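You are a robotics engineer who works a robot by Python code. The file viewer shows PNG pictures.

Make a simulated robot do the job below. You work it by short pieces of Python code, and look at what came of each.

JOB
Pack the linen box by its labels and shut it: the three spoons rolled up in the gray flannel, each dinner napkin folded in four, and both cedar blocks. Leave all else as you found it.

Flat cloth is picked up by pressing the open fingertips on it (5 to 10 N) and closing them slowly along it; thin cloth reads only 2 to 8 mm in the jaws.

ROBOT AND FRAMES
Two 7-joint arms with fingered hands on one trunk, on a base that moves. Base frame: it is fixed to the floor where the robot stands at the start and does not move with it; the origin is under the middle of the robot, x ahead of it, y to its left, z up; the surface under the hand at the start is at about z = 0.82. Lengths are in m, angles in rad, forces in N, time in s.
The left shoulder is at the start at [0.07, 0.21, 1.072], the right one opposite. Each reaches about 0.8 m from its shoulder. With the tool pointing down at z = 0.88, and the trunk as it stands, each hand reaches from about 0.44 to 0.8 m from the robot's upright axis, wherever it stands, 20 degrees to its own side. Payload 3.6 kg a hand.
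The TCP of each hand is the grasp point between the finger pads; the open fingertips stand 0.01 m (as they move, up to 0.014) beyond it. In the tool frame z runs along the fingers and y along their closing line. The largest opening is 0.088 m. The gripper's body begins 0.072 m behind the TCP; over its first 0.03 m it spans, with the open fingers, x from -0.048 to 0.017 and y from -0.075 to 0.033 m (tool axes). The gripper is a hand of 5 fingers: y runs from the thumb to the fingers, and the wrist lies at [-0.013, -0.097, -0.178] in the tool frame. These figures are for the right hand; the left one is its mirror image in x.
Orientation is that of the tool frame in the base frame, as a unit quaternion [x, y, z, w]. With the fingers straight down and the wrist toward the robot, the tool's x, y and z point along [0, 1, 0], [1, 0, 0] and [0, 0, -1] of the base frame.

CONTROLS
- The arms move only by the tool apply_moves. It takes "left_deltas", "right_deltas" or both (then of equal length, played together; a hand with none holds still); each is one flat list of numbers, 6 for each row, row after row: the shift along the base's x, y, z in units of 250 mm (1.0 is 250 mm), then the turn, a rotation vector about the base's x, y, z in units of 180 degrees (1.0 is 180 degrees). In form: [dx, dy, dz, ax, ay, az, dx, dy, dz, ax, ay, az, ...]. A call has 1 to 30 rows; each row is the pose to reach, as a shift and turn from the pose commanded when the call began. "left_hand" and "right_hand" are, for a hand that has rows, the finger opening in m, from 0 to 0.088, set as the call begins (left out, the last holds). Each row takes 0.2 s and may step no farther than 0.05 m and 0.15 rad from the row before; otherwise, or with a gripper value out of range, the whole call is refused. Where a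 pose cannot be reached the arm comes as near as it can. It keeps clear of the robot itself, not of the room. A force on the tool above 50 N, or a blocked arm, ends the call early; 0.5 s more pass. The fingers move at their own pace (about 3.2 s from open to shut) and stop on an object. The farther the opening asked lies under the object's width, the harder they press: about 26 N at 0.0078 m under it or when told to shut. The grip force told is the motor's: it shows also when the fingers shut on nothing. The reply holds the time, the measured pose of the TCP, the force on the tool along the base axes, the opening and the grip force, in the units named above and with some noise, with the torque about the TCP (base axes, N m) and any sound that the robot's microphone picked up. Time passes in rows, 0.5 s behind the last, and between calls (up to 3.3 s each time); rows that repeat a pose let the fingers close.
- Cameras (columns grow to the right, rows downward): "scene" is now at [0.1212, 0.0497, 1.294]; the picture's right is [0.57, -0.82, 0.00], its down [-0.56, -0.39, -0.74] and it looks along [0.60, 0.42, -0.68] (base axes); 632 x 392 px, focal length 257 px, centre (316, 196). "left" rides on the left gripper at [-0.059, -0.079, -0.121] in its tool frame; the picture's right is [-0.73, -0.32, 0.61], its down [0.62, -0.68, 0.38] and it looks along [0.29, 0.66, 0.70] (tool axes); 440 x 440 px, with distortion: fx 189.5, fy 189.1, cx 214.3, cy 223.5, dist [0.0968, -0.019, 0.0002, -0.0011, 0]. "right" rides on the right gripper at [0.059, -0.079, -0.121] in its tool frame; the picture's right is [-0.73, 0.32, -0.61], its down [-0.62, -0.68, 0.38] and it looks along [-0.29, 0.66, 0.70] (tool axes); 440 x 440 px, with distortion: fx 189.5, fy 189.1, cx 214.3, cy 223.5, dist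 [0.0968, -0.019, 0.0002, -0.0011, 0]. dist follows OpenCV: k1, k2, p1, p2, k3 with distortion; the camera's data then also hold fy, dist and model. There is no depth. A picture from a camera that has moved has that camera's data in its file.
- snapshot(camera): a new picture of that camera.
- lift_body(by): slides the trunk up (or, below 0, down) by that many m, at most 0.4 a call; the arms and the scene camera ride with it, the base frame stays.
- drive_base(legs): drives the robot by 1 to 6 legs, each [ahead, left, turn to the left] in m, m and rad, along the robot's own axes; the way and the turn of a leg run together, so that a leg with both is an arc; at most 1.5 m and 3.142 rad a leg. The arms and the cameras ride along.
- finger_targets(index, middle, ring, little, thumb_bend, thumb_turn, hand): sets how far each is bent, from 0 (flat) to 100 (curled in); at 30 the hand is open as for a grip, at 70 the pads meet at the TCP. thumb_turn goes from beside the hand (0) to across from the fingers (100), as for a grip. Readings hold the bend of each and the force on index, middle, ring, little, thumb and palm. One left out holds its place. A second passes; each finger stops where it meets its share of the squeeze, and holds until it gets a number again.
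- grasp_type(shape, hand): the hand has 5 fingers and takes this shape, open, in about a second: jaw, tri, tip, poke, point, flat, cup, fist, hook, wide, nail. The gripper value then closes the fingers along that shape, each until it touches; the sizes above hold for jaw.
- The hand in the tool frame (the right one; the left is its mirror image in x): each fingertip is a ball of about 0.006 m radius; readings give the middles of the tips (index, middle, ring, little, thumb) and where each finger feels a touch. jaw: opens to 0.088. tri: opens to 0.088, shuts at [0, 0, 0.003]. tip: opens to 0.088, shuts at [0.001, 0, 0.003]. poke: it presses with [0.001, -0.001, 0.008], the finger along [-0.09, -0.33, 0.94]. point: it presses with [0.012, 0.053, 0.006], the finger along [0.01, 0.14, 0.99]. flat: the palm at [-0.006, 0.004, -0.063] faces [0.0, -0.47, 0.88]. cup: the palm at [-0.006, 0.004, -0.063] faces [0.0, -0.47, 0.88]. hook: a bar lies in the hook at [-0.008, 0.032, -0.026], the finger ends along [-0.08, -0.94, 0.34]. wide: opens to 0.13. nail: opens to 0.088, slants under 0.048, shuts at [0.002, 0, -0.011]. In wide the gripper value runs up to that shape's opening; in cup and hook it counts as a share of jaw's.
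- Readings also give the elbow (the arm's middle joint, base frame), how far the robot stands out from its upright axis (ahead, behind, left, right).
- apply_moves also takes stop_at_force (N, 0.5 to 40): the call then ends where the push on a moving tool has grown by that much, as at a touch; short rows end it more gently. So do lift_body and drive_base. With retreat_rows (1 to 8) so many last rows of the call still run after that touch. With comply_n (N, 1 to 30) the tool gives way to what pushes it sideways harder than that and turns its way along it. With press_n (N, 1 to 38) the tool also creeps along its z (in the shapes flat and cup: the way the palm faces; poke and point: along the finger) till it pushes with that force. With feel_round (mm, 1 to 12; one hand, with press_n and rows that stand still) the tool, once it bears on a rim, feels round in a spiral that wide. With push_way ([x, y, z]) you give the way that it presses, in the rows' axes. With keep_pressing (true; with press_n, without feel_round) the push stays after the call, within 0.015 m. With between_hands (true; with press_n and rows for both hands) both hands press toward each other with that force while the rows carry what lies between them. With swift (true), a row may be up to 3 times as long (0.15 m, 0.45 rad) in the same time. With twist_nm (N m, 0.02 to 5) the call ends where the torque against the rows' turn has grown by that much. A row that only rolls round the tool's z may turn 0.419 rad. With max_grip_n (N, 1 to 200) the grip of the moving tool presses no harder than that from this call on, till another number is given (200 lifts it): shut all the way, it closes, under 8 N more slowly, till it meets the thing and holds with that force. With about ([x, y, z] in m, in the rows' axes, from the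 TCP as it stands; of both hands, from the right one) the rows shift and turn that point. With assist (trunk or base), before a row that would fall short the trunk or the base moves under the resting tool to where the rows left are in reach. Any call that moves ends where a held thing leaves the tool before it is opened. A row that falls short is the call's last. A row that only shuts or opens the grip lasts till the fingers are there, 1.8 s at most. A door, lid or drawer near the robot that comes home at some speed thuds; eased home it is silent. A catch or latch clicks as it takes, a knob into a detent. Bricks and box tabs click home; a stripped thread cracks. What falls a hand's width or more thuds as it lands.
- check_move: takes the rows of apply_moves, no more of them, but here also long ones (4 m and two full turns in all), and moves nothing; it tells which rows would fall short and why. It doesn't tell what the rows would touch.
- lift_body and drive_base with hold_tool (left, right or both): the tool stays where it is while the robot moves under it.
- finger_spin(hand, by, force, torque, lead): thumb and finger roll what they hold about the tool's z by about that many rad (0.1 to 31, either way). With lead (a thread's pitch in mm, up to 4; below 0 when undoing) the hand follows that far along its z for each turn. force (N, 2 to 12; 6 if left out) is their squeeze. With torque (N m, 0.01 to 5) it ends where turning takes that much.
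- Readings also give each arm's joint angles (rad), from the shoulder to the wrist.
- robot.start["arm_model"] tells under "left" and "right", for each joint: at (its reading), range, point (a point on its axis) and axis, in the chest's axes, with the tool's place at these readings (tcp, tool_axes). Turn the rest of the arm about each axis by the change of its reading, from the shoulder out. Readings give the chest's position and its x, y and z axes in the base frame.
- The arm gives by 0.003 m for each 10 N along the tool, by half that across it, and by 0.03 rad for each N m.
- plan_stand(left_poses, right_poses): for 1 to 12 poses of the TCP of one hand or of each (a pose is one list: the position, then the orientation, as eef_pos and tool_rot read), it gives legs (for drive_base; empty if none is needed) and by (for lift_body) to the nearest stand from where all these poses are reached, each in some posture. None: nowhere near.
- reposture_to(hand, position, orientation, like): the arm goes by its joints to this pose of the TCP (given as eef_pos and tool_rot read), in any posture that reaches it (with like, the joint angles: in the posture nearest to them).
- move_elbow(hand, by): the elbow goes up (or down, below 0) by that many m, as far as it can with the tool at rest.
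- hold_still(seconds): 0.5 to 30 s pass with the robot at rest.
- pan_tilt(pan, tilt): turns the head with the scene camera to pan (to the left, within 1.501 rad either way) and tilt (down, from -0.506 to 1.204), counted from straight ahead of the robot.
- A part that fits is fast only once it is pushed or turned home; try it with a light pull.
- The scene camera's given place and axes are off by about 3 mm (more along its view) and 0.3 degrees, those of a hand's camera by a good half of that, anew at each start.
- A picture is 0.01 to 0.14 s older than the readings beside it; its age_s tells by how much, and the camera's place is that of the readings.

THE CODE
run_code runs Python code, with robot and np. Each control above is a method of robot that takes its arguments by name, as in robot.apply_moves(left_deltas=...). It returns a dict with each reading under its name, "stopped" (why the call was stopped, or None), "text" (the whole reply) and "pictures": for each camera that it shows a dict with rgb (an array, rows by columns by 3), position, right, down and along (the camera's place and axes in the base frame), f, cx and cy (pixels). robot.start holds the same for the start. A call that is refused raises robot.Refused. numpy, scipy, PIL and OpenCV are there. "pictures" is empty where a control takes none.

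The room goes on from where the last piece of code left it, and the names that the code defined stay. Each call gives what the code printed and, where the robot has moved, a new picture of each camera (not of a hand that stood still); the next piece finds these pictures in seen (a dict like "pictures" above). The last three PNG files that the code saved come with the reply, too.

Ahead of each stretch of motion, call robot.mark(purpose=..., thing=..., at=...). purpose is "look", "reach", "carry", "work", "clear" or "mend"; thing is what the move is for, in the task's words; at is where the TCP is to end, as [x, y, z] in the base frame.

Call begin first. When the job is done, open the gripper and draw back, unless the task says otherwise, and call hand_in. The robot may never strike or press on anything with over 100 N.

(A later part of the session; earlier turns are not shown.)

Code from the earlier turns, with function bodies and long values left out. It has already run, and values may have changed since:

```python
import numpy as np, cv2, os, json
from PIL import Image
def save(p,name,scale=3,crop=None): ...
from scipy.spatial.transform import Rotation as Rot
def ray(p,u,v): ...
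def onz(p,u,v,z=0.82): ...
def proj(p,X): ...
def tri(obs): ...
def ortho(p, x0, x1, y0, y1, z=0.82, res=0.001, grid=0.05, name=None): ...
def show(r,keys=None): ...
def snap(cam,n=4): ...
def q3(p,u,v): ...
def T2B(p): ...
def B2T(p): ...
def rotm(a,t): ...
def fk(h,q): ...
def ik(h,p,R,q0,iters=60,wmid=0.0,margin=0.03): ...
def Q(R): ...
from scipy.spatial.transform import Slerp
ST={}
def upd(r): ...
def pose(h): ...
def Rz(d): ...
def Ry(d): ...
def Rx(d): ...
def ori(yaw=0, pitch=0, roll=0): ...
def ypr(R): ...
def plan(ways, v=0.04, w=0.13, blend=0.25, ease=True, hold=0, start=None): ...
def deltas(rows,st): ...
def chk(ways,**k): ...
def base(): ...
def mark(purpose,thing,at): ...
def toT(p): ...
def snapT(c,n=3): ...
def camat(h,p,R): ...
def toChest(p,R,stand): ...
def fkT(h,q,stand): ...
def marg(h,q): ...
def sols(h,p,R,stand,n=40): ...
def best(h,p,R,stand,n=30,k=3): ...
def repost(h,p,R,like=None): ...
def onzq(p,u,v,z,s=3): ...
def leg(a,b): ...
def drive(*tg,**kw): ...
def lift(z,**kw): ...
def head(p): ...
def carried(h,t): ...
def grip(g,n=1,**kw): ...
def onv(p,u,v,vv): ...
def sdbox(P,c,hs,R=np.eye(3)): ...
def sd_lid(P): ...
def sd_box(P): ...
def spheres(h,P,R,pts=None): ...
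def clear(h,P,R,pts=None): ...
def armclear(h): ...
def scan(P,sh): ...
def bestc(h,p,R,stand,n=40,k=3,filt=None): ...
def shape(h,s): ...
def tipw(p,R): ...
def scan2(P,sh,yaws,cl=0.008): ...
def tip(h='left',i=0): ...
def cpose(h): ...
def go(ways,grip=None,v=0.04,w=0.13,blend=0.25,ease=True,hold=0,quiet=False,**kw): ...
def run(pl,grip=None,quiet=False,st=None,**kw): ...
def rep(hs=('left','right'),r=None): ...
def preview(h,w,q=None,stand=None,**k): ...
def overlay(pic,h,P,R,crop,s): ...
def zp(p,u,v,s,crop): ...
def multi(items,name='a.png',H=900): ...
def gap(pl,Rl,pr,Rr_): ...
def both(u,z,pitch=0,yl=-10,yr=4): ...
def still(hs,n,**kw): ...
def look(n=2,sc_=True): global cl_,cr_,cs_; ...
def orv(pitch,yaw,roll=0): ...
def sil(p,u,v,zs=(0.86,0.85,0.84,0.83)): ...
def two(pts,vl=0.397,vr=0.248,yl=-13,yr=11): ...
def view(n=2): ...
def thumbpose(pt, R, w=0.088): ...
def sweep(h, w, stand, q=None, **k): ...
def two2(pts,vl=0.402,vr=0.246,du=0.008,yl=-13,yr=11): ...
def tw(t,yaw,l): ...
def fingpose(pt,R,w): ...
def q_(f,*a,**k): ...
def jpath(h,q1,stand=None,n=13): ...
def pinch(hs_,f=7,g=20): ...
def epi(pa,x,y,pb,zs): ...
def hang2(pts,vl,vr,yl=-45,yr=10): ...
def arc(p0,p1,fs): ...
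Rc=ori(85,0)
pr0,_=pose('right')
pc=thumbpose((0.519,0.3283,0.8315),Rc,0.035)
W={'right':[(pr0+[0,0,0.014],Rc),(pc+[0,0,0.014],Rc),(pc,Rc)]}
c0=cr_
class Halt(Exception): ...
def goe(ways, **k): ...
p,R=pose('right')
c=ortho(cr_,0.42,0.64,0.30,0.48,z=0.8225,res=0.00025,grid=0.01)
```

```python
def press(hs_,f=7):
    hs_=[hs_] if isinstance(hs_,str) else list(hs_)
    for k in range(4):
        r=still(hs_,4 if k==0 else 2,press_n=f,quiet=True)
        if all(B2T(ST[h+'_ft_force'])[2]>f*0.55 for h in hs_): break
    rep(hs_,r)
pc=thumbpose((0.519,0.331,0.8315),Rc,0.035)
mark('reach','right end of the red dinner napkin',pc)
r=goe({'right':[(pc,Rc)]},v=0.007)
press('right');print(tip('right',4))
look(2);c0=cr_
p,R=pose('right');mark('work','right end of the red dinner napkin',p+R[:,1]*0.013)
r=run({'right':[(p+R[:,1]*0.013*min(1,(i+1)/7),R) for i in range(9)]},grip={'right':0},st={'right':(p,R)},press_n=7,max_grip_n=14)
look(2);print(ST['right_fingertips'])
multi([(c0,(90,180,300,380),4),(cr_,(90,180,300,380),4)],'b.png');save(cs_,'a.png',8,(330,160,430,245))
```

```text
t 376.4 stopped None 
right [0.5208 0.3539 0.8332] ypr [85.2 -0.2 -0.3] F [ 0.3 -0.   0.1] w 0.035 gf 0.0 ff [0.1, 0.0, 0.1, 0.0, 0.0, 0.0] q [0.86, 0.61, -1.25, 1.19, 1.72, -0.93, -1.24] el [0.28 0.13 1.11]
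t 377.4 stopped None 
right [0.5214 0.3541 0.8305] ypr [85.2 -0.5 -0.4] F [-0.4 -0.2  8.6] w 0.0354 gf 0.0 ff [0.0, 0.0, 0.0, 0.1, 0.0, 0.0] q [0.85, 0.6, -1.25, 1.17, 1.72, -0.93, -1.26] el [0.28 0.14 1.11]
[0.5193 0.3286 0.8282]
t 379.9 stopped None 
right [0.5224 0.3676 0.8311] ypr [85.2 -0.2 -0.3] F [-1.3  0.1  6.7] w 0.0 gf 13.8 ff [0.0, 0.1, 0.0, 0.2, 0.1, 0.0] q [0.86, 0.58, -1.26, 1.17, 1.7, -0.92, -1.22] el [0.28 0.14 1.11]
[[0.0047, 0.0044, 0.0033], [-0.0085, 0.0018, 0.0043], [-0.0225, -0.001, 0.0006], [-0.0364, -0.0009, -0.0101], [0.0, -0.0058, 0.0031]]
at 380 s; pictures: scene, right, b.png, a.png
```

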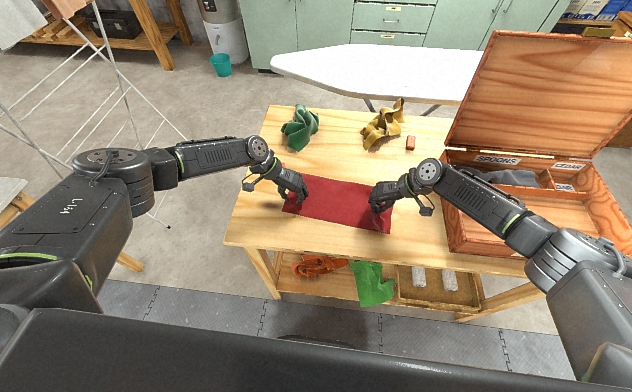

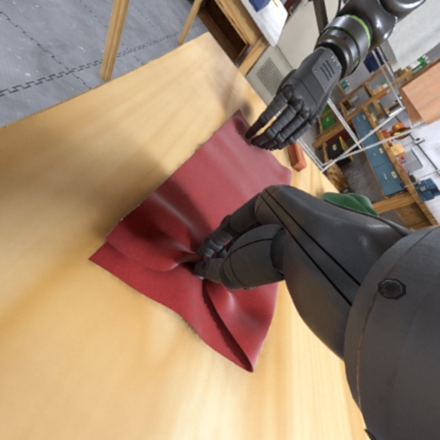

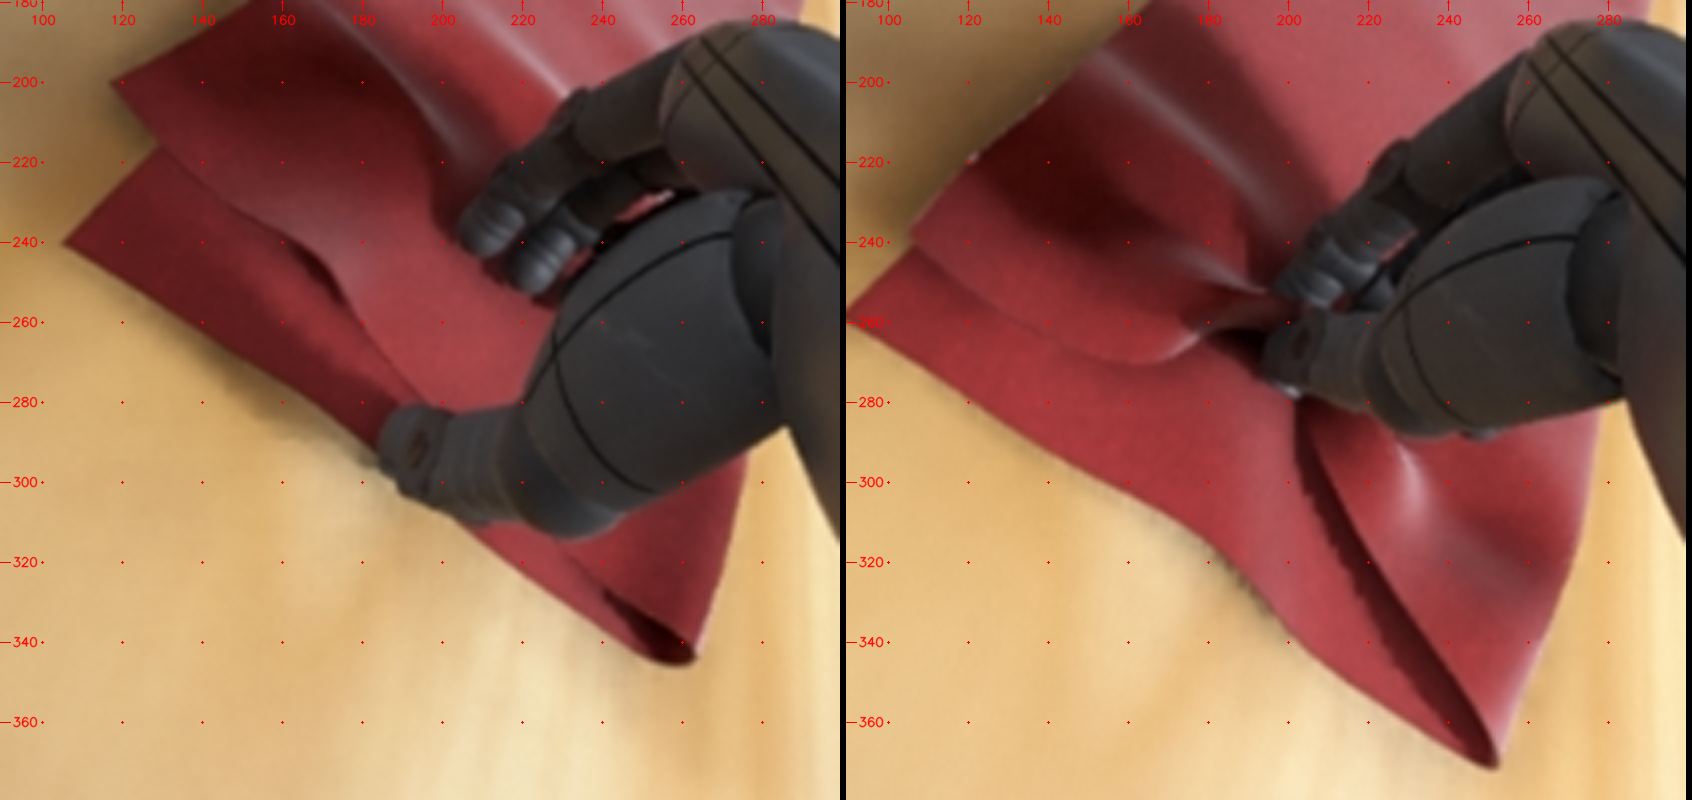

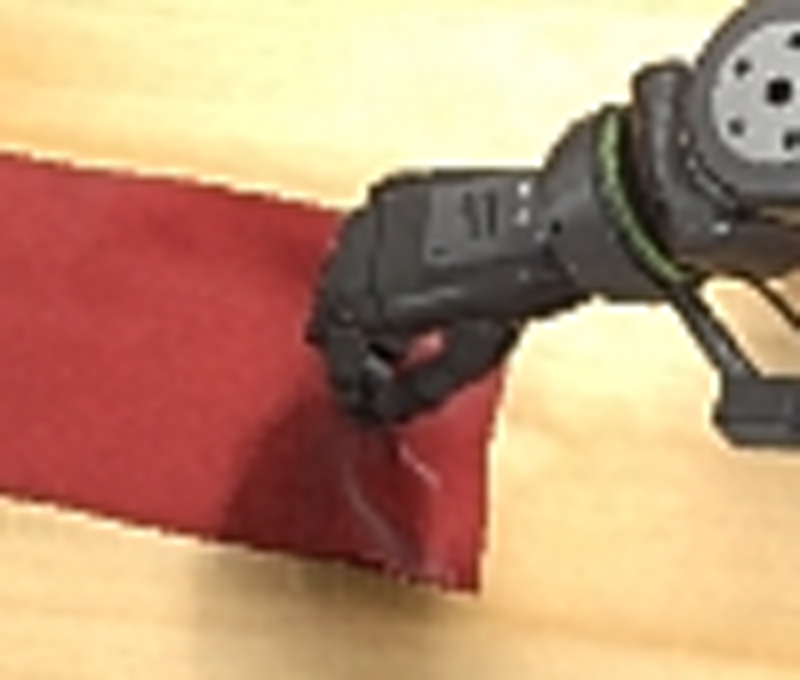

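```python
def share(h):
    # vertical load and where it acts along the closing line (m from the TCP; + = finger side)
    upd(robot.hold_still(seconds=0.5));p,R=pose(h);F=B2T(np.array(ST[h+'_ft_force']));T=B2T(np.array(ST[h+'_wrist_torque']))
    return F,T
def tq(h): return B2T(np.array(ST[h+'_ft_force'])),B2T(np.array(ST[h+'_wrist_torque']))
print('loaded',tq('right'))
p,R=pose('right');mark('mend','red dinner napkin',p-R[:,1]*0.013)
r=run({'right':[(p-R[:,1]*0.013*min(1,(i+1)/7)+[0,0,0.001],R) for i in range(8)]},grip={'right':0.035},st={'right':(p,R)})
print('open',tq('right'))
Rc=ori(85,-6);pc=thumbpose((0.519,0.331,0.8305),Rc,0.035)
r=goe({'right':[(pc+[0,0,0.01],Rc)]},v=0.005,w=0.05)
F0,T0=tq('right');print('free',F0,T0)
look(3)
c=ortho(cr_,0.42,0.64,0.30,0.48,z=0.8225,res=0.00025,grid=0.01)
Image.fromarray(c).save('a.png');save(cr_,'b.png',4,(70,150,300,390))
```

```text
loaded (array([-1.2916,  0.1472,  6.7   ]), array([-0.0321, -0.0165, -0.01  ]))
t 382.2 stopped None 
right [0.5215 0.3538 0.8308] ypr [85.2 -0.3 -0.3] F [-0.4 -0.8  5. ] w 0.035 gf 0.1 ff [0.0, 0.0, 0.0, 0.0, 0.0, 0.0] q [0.85, 0.6, -1.24, 1.17, 1.72, -0.93, -1.25] el [0.28 0.14 1.11]
open (array([-0.3886, -0.7609,  5.    ]), array([0.0985, 0.0693, 0.02  ]))
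t 383.7 stopped None 
right [0.5209 0.3541 0.8437] ypr [85.2 -5.5  0.3] F [-0.4  0.2 -0.4] w 0.0347 gf 0.1 ff [0.1, 0.0, 0.1, 0.1, 0.1, 0.0] q [0.82, 0.63, -1.18, 1.18, 1.81, -0.96, -1.33] el [0.27 0.13 1.11]
free [-0.3748  0.244  -0.4   ] [-0.0321 -0.0165 -0.06  ]
at 384 s; pictures: scene, right, a.png, b.png
```

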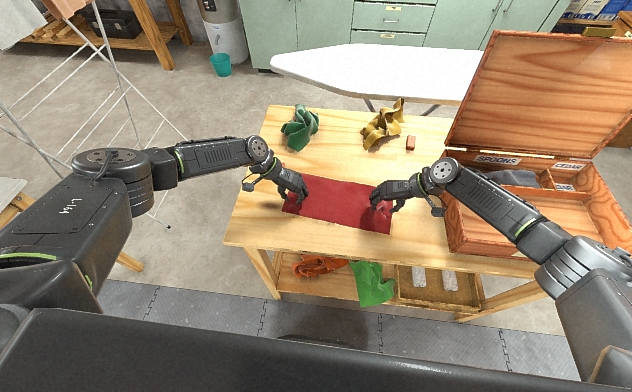

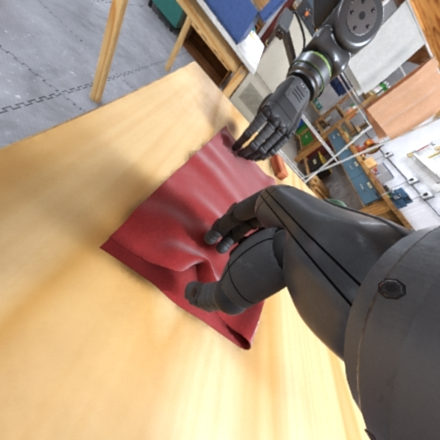

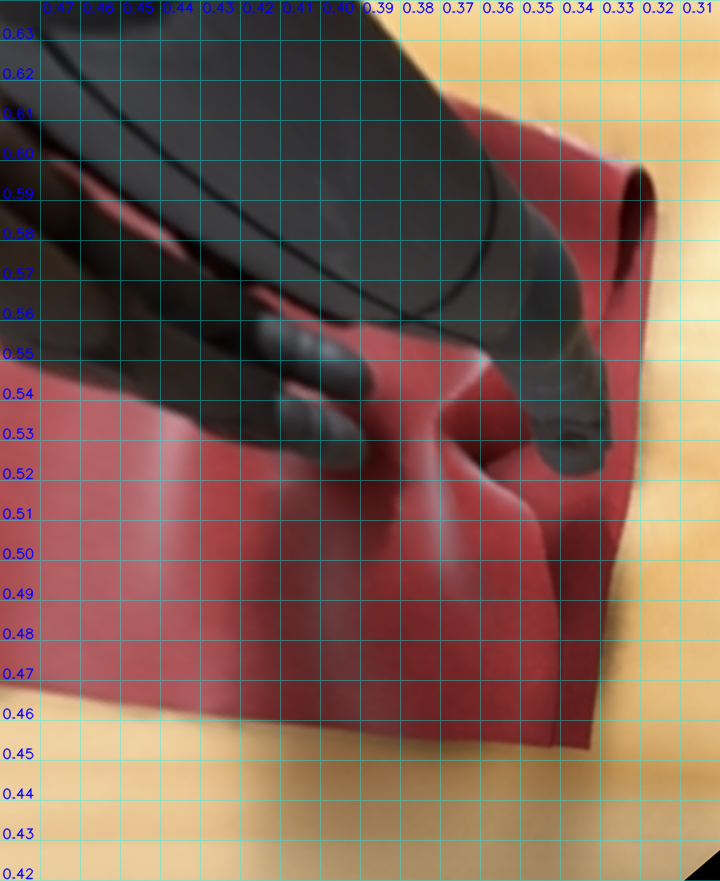

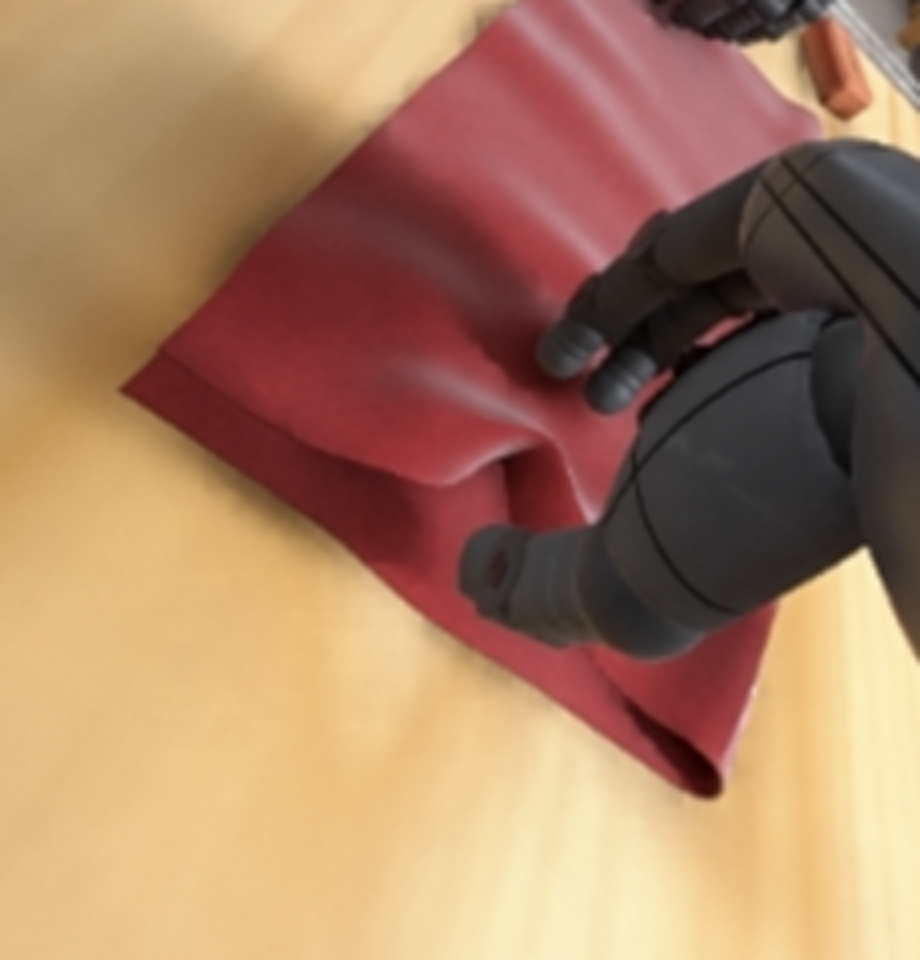

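```python
def lever(h,F0,T0):
    F,T=tq(h);F=F-F0;T=T-T0;p,R=pose(h);y=R[:,1].copy();y[2]=0;y/=np.linalg.norm(y)
    ax=np.cross(y,[0,0,1]);return round(float((T@ax-np.cross([0,0,-0.009],F)@ax)/F[2]),4),F.round(1)
Rc=ori(85,-7);pc=thumbpose((0.519,0.3305,0.8295),Rc,0.035)
mark('reach','right end of the red dinner napkin',pc)
r=goe({'right':[(pc,Rc)]},v=0.006)
press('right',8);print(tip('right',4),tip('right',1),lever('right',F0,T0))
```

```text
t 384.9 stopped None 
right [0.5212 0.3537 0.8337] ypr [84.8 -7.1  0. ] F [0.  0.  0.5] w 0.0347 gf 0.0 ff [0.1, 0.0, 0.1, 0.0, 0.0, 0.0] q [0.79, 0.61, -1.15, 1.14, 1.83, -0.95, -1.39] el [0.27 0.13 1.1 ]
t 385.9 stopped None 
right [0.5214 0.3538 0.8335] ypr [84.6 -6.7 -0.1] F [-0.8 -1.6  9.9] w 0.0331 gf 0.0 ff [0.1, 0.1, 0.0, 0.1, 0.0, 0.1] q [0.79, 0.61, -1.15, 1.13, 1.83, -0.95, -1.38] el [0.27 0.13 1.1 ]
[0.5194 0.3306 0.8283] [0.5327 0.3759 0.8322] (-0.0244, array([-0.4, -1.9, 10.3]))
at 386 s; pictures: scene, right
```

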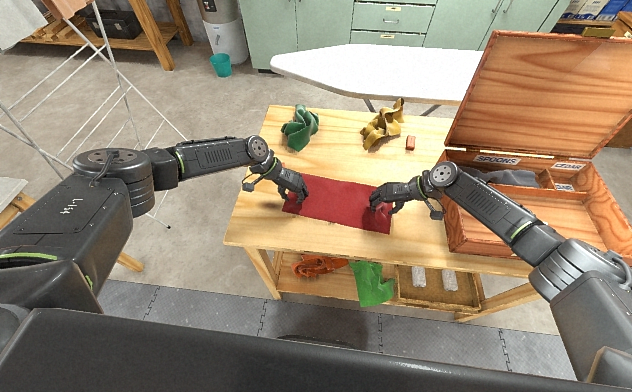

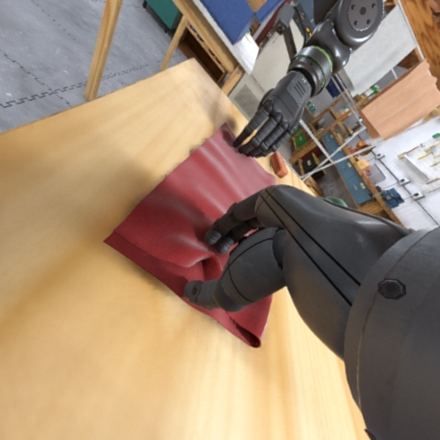

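```python
def rock(h,yaw,pt,f=8):
    p,R=pose(h);t4=tip(h,4);Rn=ori(yaw,pt);pn=t4+Rn@R.T@(p-t4)
    n=max(2,int(abs(ypr(R)[1]-pt)/1.5)+1)
    sl=Slerp([0,1],Rot.from_matrix([R,Rn]))
    rows=[(p+(pn-p)*min(1,(i+1)/n),sl([min(1,(i+1)/n)]).as_matrix()[0]) for i in range(n+1)]
    return run({h:rows},st={h:(p,R)},press_n=f,quiet=True)
rock('right',85,-2.0);rep(['right']);print(tip('right',4),tip('right',1),lever('right',F0,T0))
```

```text
right [0.5214 0.3545 0.8316] ypr [84.9 -2.7 -0.3] F [-0.6 -0.8  4.8] w 0.0337 gf 0.0 ff [0.0, 0.1, 0.0, 0.0, 0.0, 0.0] q [0.82, 0.61, -1.2, 1.16, 1.75, -0.94, -1.3] el [0.27 0.13 1.1 ]
[0.5195 0.331  0.828 ] [0.5326 0.3765 0.8287] (-0.017, array([-0.2, -1.1,  5.2]))
at 387 s; pictures: scene, right
```

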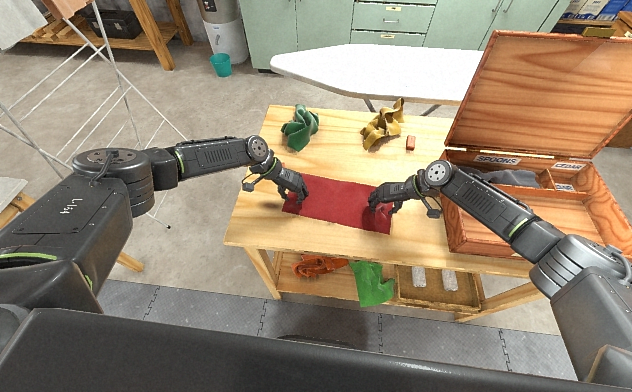

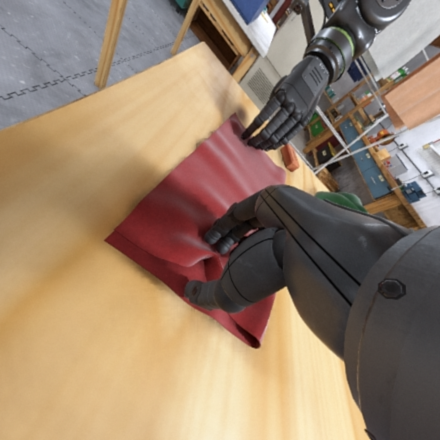

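```python
rock('right',85,-2.2,10);print(lever('right',F0,T0))
p,R=pose('right');mark('work','right end of the red dinner napkin',p+R[:,1]*0.013)
y=R[:,1].copy();y[2]=0
r=run({'right':[(p+y*0.013*min(1,(i+1)/7),R) for i in range(9)]},grip={'right':0},st={'right':(p,R)},press_n=10,max_grip_n=14)
look(2);print(ST['right_fingertips'])
multi([(cr_,(90,180,300,380),4),(cs_,(330,160,430,245),8)],'b.png')
```

```text
(-0.0232, array([-0.3, -1. ,  9.9]))
t 390.5 stopped None 
right [0.5224 0.368  0.83  ] ypr [85.2 -1.9 -0.1] F [ 0.8 -0.9  7.3] w 0.0 gf 14.0 ff [0.0, 0.0, 0.1, 0.1, 0.0, 0.1] q [0.83, 0.57, -1.21, 1.15, 1.72, -0.93, -1.26] el [0.28 0.14 1.1 ]
[[0.0048, -0.002, 0.0021], [-0.0087, -0.003, 0.0024], [-0.0226, -0.0015, -0.0001], [-0.0359, 0.0004, -0.0099], [0.0004, -0.0119, 0.0011]]
at 391 s; pictures: scene, right, b.png
```

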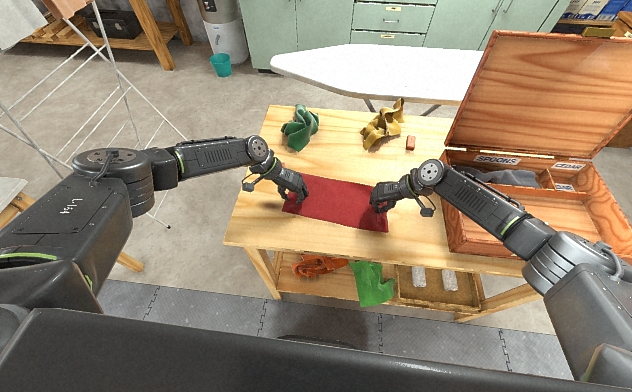

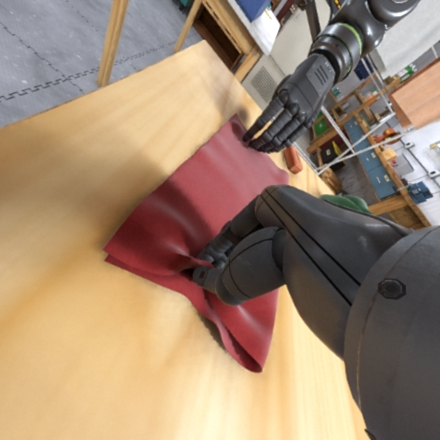

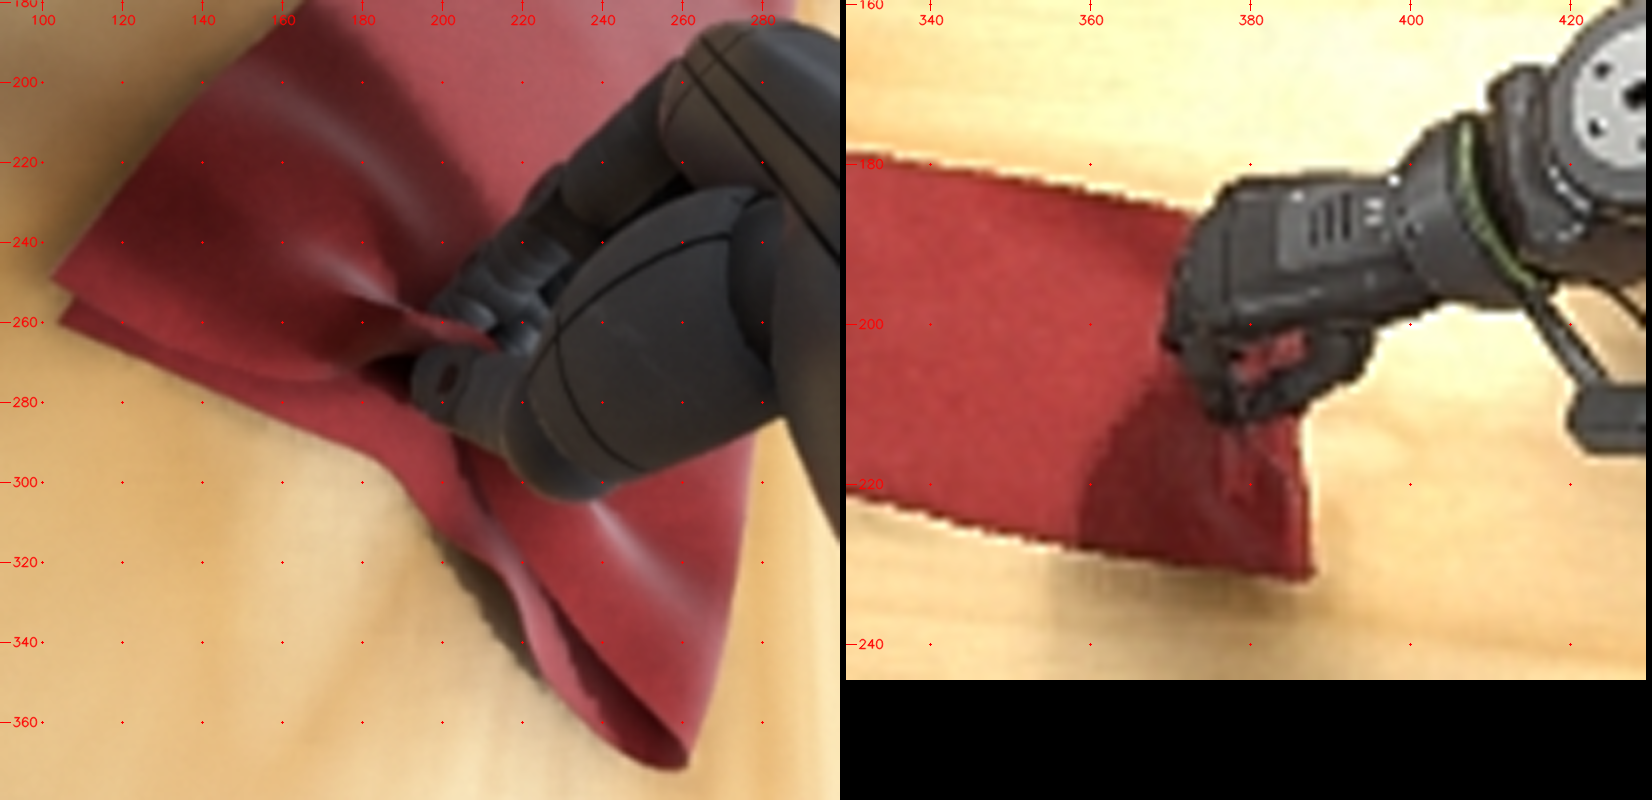

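```python
p,R=pose('right')
mark('carry','red dinner napkin',p+[0,0.005,0.03])
r=go({'right':[(p+[0,0.005,0.03],R)]},v=0.008)
look(3)
multi([(cr_,(70,170,300,390),4),(cl_,(110,70,260,220),5.5)],'b.png');save(cs_,'a.png',8,(330,160,430,245))
```

```text
t 392.6 stopped None 
right [0.5215 0.3733 0.8602] ypr [85.2 -1.9  0.1] F [ 0.4 -0.1 -0.6] w 0.0 gf 14.2 ff [0.0, 0.0, 0.1, 0.0, 0.0, 0.1] q [0.86, 0.62, -1.21, 1.27, 1.69, -0.96, -1.16] el [0.28 0.13 1.11]
at 393 s; pictures: scene, right, b.png, a.png
```

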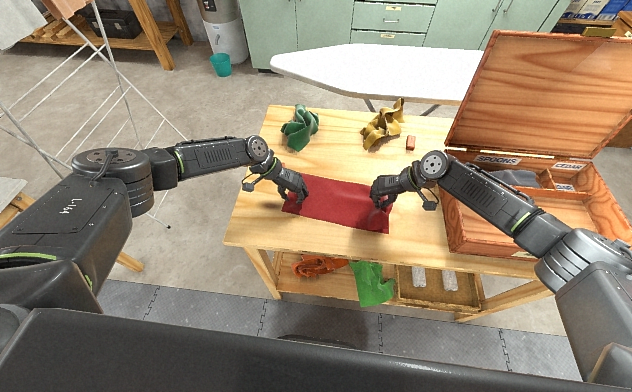

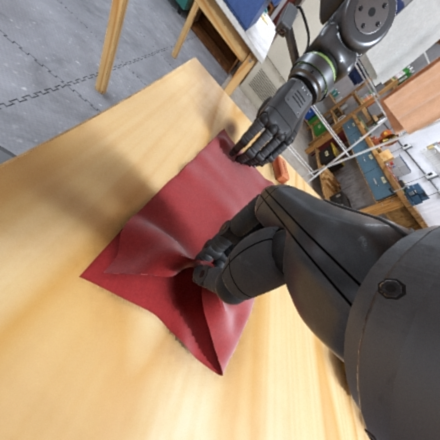

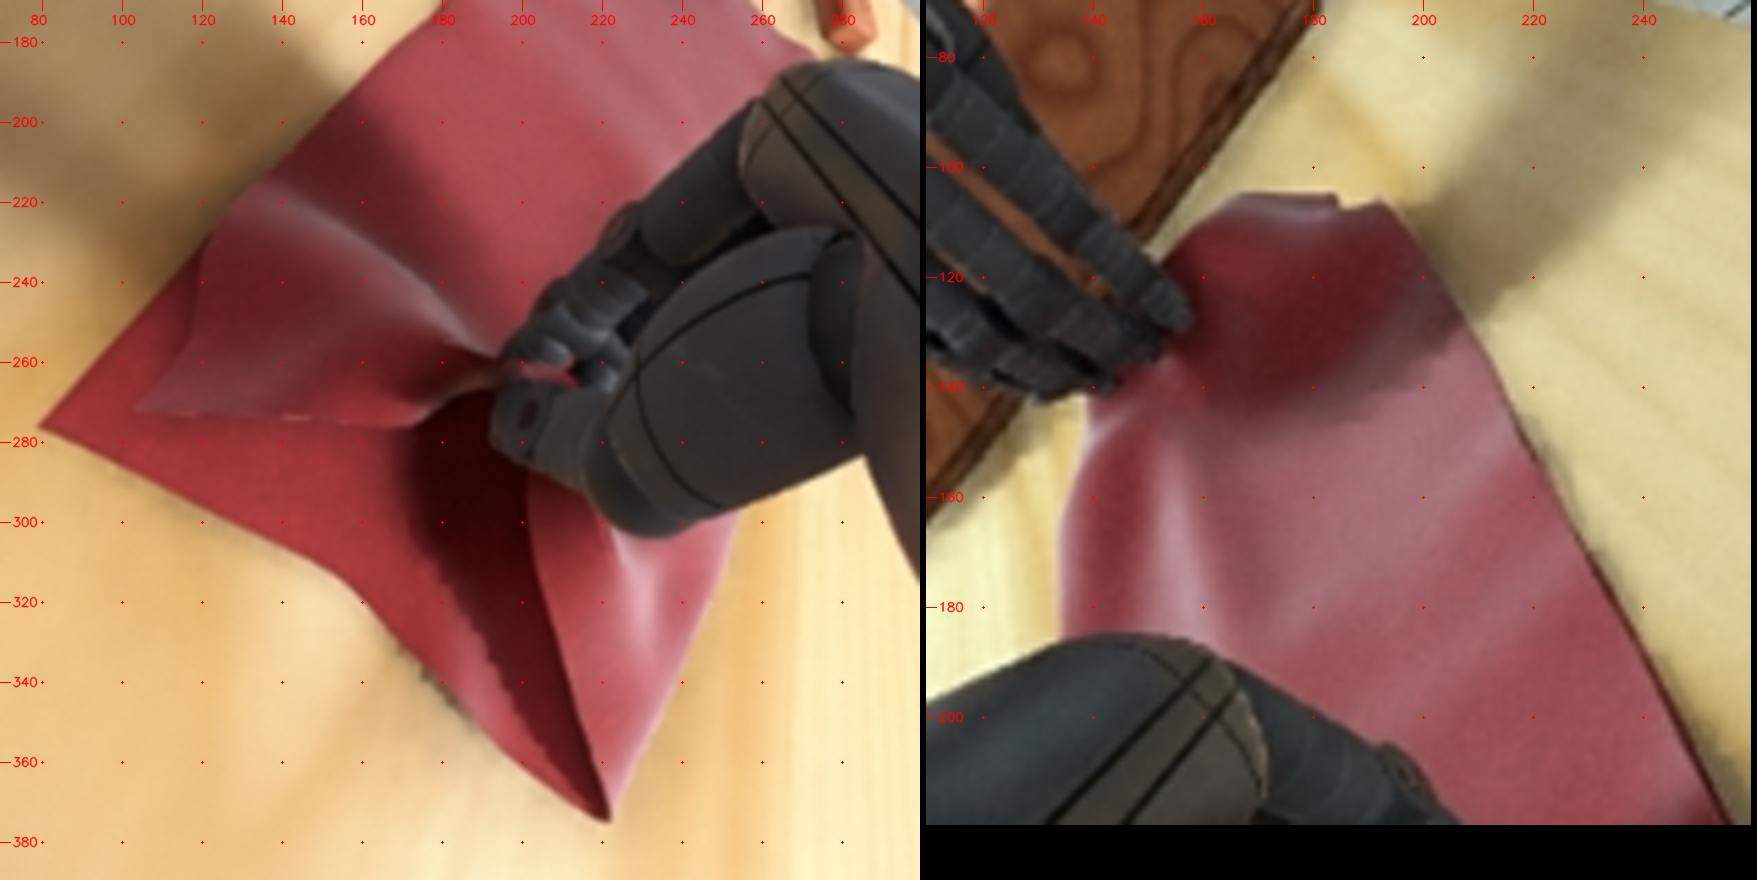

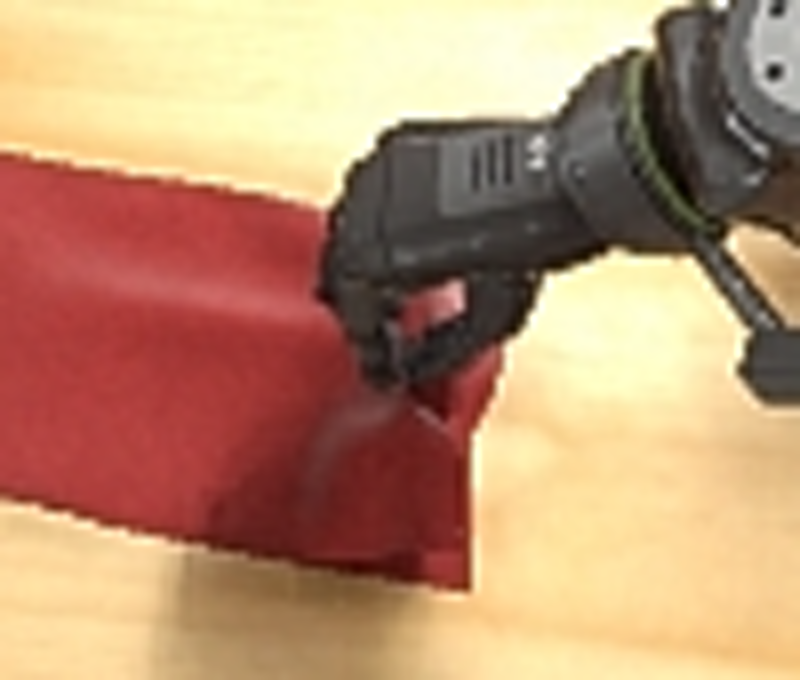

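```python
for st_ in ((0.0,0.5,0,1.285),(0.0,0.7,0,1.285),(0.0,0.7,0,1.15),(0.05,0.75,-20,1.2),(0.05,0.85,-30,1.2)):
    for nm,R in (('p-40',ori(-90,-40)),('p-60',ori(-90,-60)),('p-40 y-70',ori(-70,-40)),('sup 60',ori(90,60)),('sup 85',ori(90,85))):
        print(st_,nm);bestc('left',(0.50,0.805,0.828),R,st_,n=16,k=1)
```

```text
(0.0, 0.5, 0, 1.285) p-40
    none
(0.0, 0.5, 0, 1.285) p-60
    none
(0.0, 0.5, 0, 1.285) p-40 y-70
    none
(0.0, 0.5, 0, 1.285) sup 60
    [1.19, 0.88, -1.98, 1.08, 2.23, -0.84, 1.41] m 0.58 el [0.27 0.93 1.19] clr 0.610 12
(0.0, 0.5, 0, 1.285) sup 85
    none
(0.0, 0.7, 0, 1.285) p-40
    [1.08, 0.32, -2.47, 0.57, -2.44, -1.34, -2.48] m 0.08 el [0.32 0.99 1.12] clr 0.604 13
(0.0, 0.7, 0, 1.285) p-60
    none
(0.0, 0.7, 0, 1.285) p-40 y-70
    [0.27, 0.33, -0.3, 1.09, 1.87, -1.09, -1.77] m 0.33 el [0.17 1.   1.01] clr 0.605 13
(0.0, 0.7, 0, 1.285) sup 60
    [1.29, 0.59, -2.09, 1.34, 1.92, -0.6, 2.08] m 0.47 el [0.32 1.06 1.19] clr 0.611 12
(0.0, 0.7, 0, 1.285) sup 85
    [0.74, 0.62, -1.27, 1.07, 2.06, -0.91, 1.46] m 0.50 el [0.25 1.06 1.09] clr 0.620 12
(0.0, 0.7, 0, 1.15) p-40
    [0.51, 0.51, -0.48, 1.28, 1.99, -1.33, -1.5] m 0.08 el [0.23 1.05 0.92] clr 0.604 13
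(0.0, 0.7, 0, 1.15) p-60
    [1.14, 0.64, -1.97, 1.0, -2.72, -1.35, -2.37] m 0.06 el [0.3  1.07 1.03] clr 0.610 13
(0.0, 0.7, 0, 1.15) p-40 y-70
    [0.48, 0.81, -0.81, 1.6, 2.27, -0.67, -1.48] m 0.60 el [0.19 1.12 0.96] clr 0.605 13
(0.0, 0.7, 0, 1.15) sup 60
    [1.87, 0.55, -2.53, 1.67, 2.37, -0.51, 2.02] m 0.03 el [0.33 1.05 1.2 ] clr 0.611 12
(0.0, 0.7, 0, 1.15) sup 85
    [1.23, 0.87, -1.75, 1.53, 2.31, -0.75, 1.7] m 0.55 el [0.27 1.13 1.07] clr 0.620 12
(0.05, 0.75, -20, 1.2) p-40
    [-0.13, 0.74, -0.13, 1.67, 2.1, -1.05, -1.61] m 0.37 el [0.25 1.12 0.97] clr 0.604 13
(0.05, 0.75, -20, 1.2) p-60
    [-0.04, 0.77, -0.36, 1.39, 2.67, -1.18, -2.07] m 0.19 el [0.27 1.11 0.97] clr 0.611 13
(0.05, 0.75, -20, 1.2) p-40 y-70
    [-0.28, 1.01, -0.35, 1.88, 2.65, -0.39, -1.96] m 0.21 el [0.25 1.17 1.02] clr 0.605 13
(0.05, 0.75, -20, 1.2) sup 60
    [1.06, 1.25, -1.66, 2.05, 1.3, -0.77, 2.73] m 0.27 el [0.38 1.15 1.13] clr 0.610 12
(0.05, 0.75, -20, 1.2) sup 85
    [1.13, 1.28, -1.96, 1.88, 2.45, -0.32, 1.52] m 0.41 el [0.38 1.16 1.14] clr 0.620 12
(0.05, 0.85, -30, 1.2) p-40
    [-0.13, 0.93, -0.39, 1.79, 2.38, -0.61, -1.74] m 0.48 el [0.34 1.2  1.  ] clr 0.604 13
(0.05, 0.85, -30, 1.2) p-60
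    [0.49, 1.09, -1.41, 1.54, -2.63, -0.97, -2.8] m 0.20 el [0.41 1.18 1.05] clr 0.610 13
(0.05, 0.85, -30, 1.2) p-40 y-70
    [-0.22, 1.04, -0.52, 1.98, 0.5, 0.14, 0.22] m 0.53 el [0.33 1.22 1.03] clr 0.605 13
(0.05, 0.85, -30, 1.2) sup 60
    [1.61, 1.08, -2.35, 2.1, 1.08, -0.54, -2.97] m 0.03 el [0.49 1.14 1.18] clr 0.610 12
(0.05, 0.85, -30, 1.2) sup 85
    [0.63, 1.27, -1.4, 1.98, 1.58, -0.25, 2.42] m 0.53 el [0.42 1.21 1.1 ] clr 0.620 12
at 393 s; pictures: none, as the robot has not moved
```

```python
multi([(cs_,(0,0,260,300),3.4)],'a.png')
for x,y in ((100,220),(170,226),(202,157),(141,269)): print(onz(cs_,x,y,0.0).round(2))
for x,y in ((66,37),(85,12),(30,50),(28,183)):
    print((x,y),[onz(cs_,x,y,z).round(2).tolist() for z in (0.75,0.9,1.0,1.1)])
save(cr_,'b.png',4,(220,0,440,220))
```

```text
[0.74 1.99 0.  ]
[0.75 1.52 0.  ]
[1.34 1.52 0.  ]
[0.47 1.57 0.  ]
(66, 37) [[1.52, 2.11, 0.75], [1.23, 1.78, 0.9], [1.04, 1.56, 1.0], [0.85, 1.34, 1.1]]
(85, 12) [[1.83, 2.19, 0.75], [1.48, 1.85, 0.9], [1.25, 1.62, 1.0], [1.02, 1.39, 1.1]]
(30, 50) [[1.36, 2.21, 0.75], [1.11, 1.86, 0.9], [0.94, 1.63, 1.0], [0.77, 1.39, 1.1]]
(28, 183) [[0.54, 1.57, 0.75], [0.46, 1.36, 0.9], [0.4, 1.21, 1.0], [0.34, 1.06, 1.1]]
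at 393 s; pictures: a.png, b.png
```

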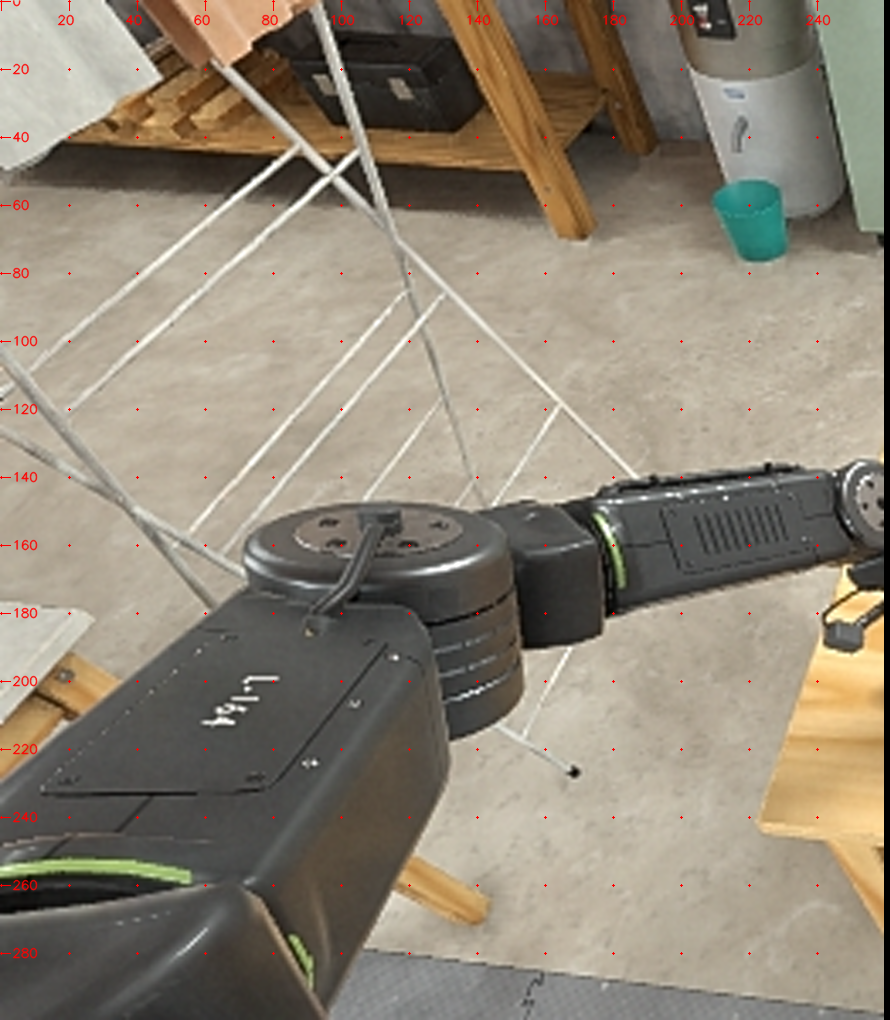

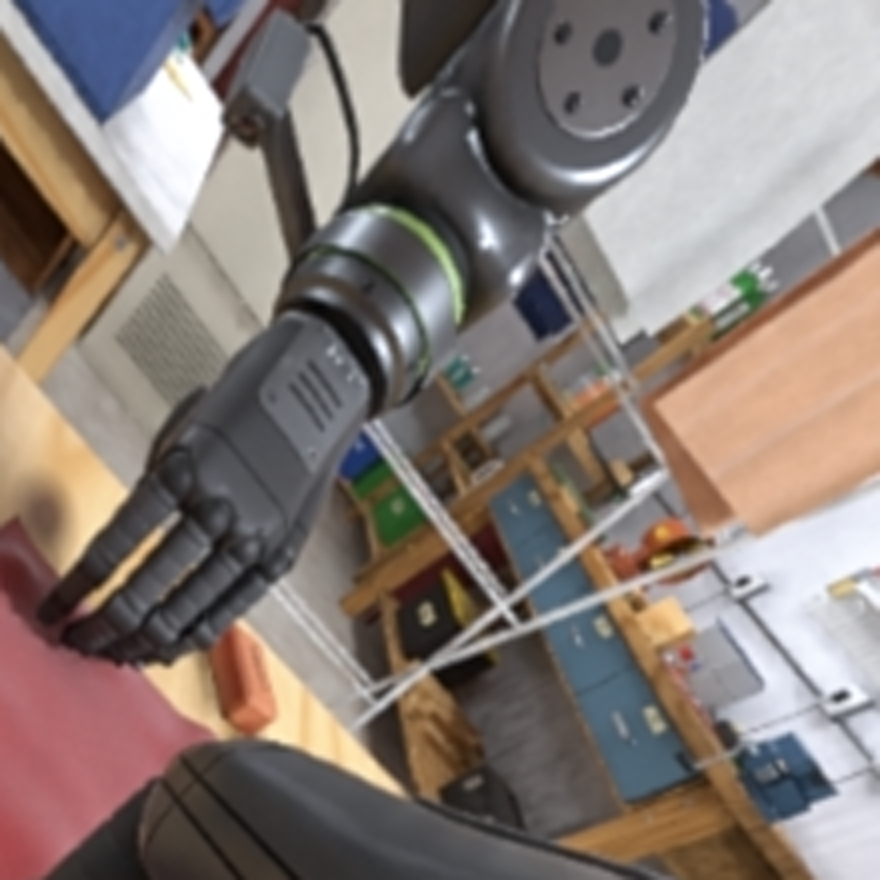

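```python
for st_ in ((0.05,0.66,0,1.285),(0.03,0.68,0,1.285),(0.03,0.68,0,1.22)):
    print(st_)
    print('L slide',sweep('left',[((0.608,0.56,0.831),ori(-92,0)),((0.575,0.74,0.831),ori(-85,0))],st_,v=0.02))
    print('R slide',sweep('right',[((0.585,0.40,0.831),ori(83,0)),((0.572,0.58,0.831),ori(90,0))],st_,v=0.02))
    for nm,R in (('sup 70',ori(90,70)),('sup 85',ori(90,85))):
        print(nm);bestc('left',(0.53,0.81,0.822),R,st_,n=16,k=1);bestc('left',(0.53,0.87,0.83),R,st_,n=16,k=1)
    print('hang');bestc('left',(0.53,0.66,1.13),ori(90,50),st_,n=16,k=1)
for st_ in ((0.0,-0.1,0,1.285),(0.03,0.05,0,1.285),(0.0,0.15,-25,1.285)):
    print(st_)
    for p,R in (((0.53,-0.05,1.10),ori(90,45)),((0.53,-0.21,0.96),ori(90,40)),((0.53,-0.07,0.85),ori(90,55))): bestc('left',p,R,st_,n=16,k=1)
```

```text
(0.05, 0.66, 0, 1.285)
L slide (np.float64(0.0403), np.float64(0.03), np.float64(0.34), array([ 1.04, -0.02, -1.36,  0.06,  2.05, -1.19, -1.74]))
R slide (np.float64(0.0001), np.float64(0.32), np.float64(0.113), array([ 0.89,  0.45, -1.27,  1.1 ,  1.66, -0.97, -1.22]))
sup 70
    none
    [0.63, 0.83, -1.07, 1.26, 1.69, -1.04, 1.66] m 0.38 el [0.26 1.08 1.11] clr 0.679 12
sup 85
    [0.69, 0.72, -1.25, 1.1, 2.12, -0.93, 1.37] m 0.48 el [0.28 1.05 1.1 ] clr 0.625 12
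    [0.49, 0.69, -0.76, 1.02, 1.83, -1.22, 1.34] m 0.20 el [0.26 1.05 1.07] clr 0.685 12
hang
    [2.2, 0.36, -2.26, 1.77, 2.27, -0.89, 2.56] m 0.30 el [0.37 0.95 1.44] clr 0.524 12
(0.03, 0.68, 0, 1.285)
L slide (np.float64(0.0378), np.float64(0.03), np.float64(0.352), array([ 0.95,  0.37, -1.34,  0.98,  1.72, -0.9 , -1.18]))
R slide (np.float64(0.0001), np.float64(0.24), np.float64(0.113), array([ 0.91,  0.42, -1.24,  0.96,  1.72, -1.02, -1.33]))
sup 70
    [1.31, -0.36, 2.27, 1.23, -1.24, -1.25, 0.43] m 0.04 el [0.38 0.8  1.19] clr 0.619 12
    [0.78, 0.78, -1.27, 1.19, 1.8, -0.97, 1.66] m 0.44 el [0.27 1.08 1.12] clr 0.679 12
sup 85
    [1.07, 0.62, -1.99, 1.01, 2.83, -0.77, 1.08] m 0.03 el [0.33 1.05 1.14] clr 0.625 12
    [0.93, 0.73, -1.66, 0.94, 2.54, -0.95, 1.14] m 0.33 el [0.3  1.07 1.13] clr 0.685 12
hang
    [1.9, 0.41, -1.89, 1.65, 1.96, -1.17, 2.7] m 0.24 el [0.38 0.99 1.37] clr 0.524 12
(0.03, 0.68, 0, 1.22)
L slide (np.float64(0.0103), np.float64(0.04), np.float64(0.346), array([ 1.21,  0.49, -1.65,  1.2 ,  1.94, -0.8 , -1.04]))
R slide (np.float64(0.0001), np.float64(0.2), np.float64(0.113), array([ 0.99,  0.52, -1.23,  1.18,  1.69, -1.08, -1.15]))
sup 70
    none
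    [0.62, 0.81, -0.85, 1.41, 1.55, -1.22, 1.84] m 0.19 el [0.25 1.1  1.04] clr 0.679 12
sup 85
    [0.8, 0.78, -1.27, 1.29, 2.06, -0.93, 1.59] m 0.48 el [0.27 1.09 1.06] clr 0.625 12
    [1.28, 0.83, -2.09, 1.22, 2.81, -0.83, 1.14] m 0.05 el [0.31 1.1  1.14] clr 0.685 12
hang
    [1.9, 0.43, -1.69, 1.6, 1.96, -1.38, 2.72] m 0.04 el [0.37 0.99 1.31] clr 0.524 12
(0.0, -0.1, 0, 1.285)
    [2.08, 0.39, -2.28, 1.59, 2.19, -1.02, 2.43] m 0.29 el [0.33 0.2  1.41] clr 0.175 13
    [1.33, -0.01, -1.61, 1.08, 1.4, -1.38, 2.68] m 0.04 el [0.37 0.08 1.21] clr 0.037 13
    [1.55, 0.18, -2.53, 1.23, 2.46, -0.48, 2.04] m 0.03 el [0.37 0.15 1.25] clr -0.040 10
(0.03, 0.05, 0, 1.285)
    [1.66, 0.15, -1.65, 1.43, 1.71, -1.38, 2.84] m 0.03 el [0.4  0.28 1.31] clr 0.175 13
    none
    [1.38, -0.05, -2.23, 1.08, 1.94, -0.63, 2.55] m 0.33 el [0.39 0.22 1.21] clr -0.040 10
(0.0, 0.15, -25, 1.285)
    none
    none
    [0.68, 0.21, -0.8, 1.17, 0.76, -1.3, 2.59] m 0.12 el [0.36 0.26 1.06] clr -0.040 10
at 393 s; pictures: none, as the robot has not moved
```

```python
R0=pose('right')[1]
SL={'left':[((0.606,0.565,0.831),ori(-88,-1)),((0.572,0.745,0.831),ori(-81,-1))],'right':[((0.585,0.405,0.831),ori(83,-1)),((0.571,0.584,0.831),ori(90,-1))]}
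for h in SL: print(sweep(h,SL[h],base(),v=0.02))
print(gap(np.array(SL['left'][0][0]),SL['left'][0][1],np.array(SL['right'][0][0]),SL['right'][0][1]))
mark('mend','red dinner napkin',(0.521,0.353,0.835))
r=go({'right':[((0.521,0.352,0.8345),R0)]},v=0.008)
r=run({'right':[pose('right')]*3},grip={'right':0.022},quiet=True)
pl0,Rl0=pose('left');pr0,Rr0=pose('right')
W={'left':[(pl0+[0,0,0.022],Rl0),(np.array(SL['left'][0][0])+[0,0,0.022],SL['left'][0][1]),(np.array(SL['left'][0][0])+[0,0,0.004],SL['left'][0][1])],
   'right':[(pr0+[0,-0.004,0.025],Rr0),(np.array(SL['right'][0][0])+[0,0,0.022],SL['right'][0][1]),(np.array(SL['right'][0][0])+[0,0,0.004],SL['right'][0][1])]}
t=chk(W,v=0.02)
if 'every row' in t:
    mark('reach','fold of the red dinner napkin',SL['left'][0][0])
    r=goe(W,grip={'left':0.022,'right':0.022},v=[0.012,0.022,0.009],blend=0.12)
    look(3)
    a=ortho(cs_,0.42,0.70,0.28,0.70,z=0.824,res=0.0006,grid=0.02);b=ortho(cl_,0.42,0.70,0.28,0.70,z=0.824,res=0.0006,grid=0.02);c=ortho(cr_,0.42,0.70,0.28,0.70,z=0.824,res=0.0006,grid=0.02)
    Image.fromarray(np.hstack([a,b])).save('a.png')
```

```text
(np.float64(0.0141), np.float64(0.03), np.float64(0.349), array([ 1.07,  0.28, -1.39,  0.06,  2.21, -1.27, -1.93]))
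(np.float64(0.0213), np.float64(0.16), np.float64(0.113), array([ 1.  , -0.17, -1.2 ,  0.36,  1.63, -0.95, -1.37]))
0.07930286899299266
t 394.2 stopped None 
right [0.5214 0.3517 0.8341] ypr [85.2 -1.9  0.1] F [0.1 1.3 0.1] w 0.0 gf 14.8 ff [0.0, 0.1, 0.0, 0.0, 0.0, 0.1] q [0.82, 0.61, -1.18, 1.17, 1.73, -0.96, -1.28] el [0.27 0.13 1.11]
left hand would fall short: row 7, 8 (row 7: the arm is stretched; short by 0.003 m and 0.0 rad; the last pose is in reach with the trunk moved by -0.15 m; with assist the robot looks for a place from which the rows are in reach)
left fingertips at the last pose, as now bent (base frame): [[0.536, 0.613, 0.833], [0.55, 0.614, 0.833], [0.563, 0.622, 0.835], [0.576, 0.622, 0.846], [0.536, 0.647, 0.833]]
right fingertips at the last pose, as now bent (base frame): [[0.53, 0.486, 0.833], [0.544, 0.486, 0.832], [0.559, 0.486, 0.835], [0.572, 0.486, 0.845], [0.535, 0.451, 0.833]]
at 396 s; pictures: scene, right
```

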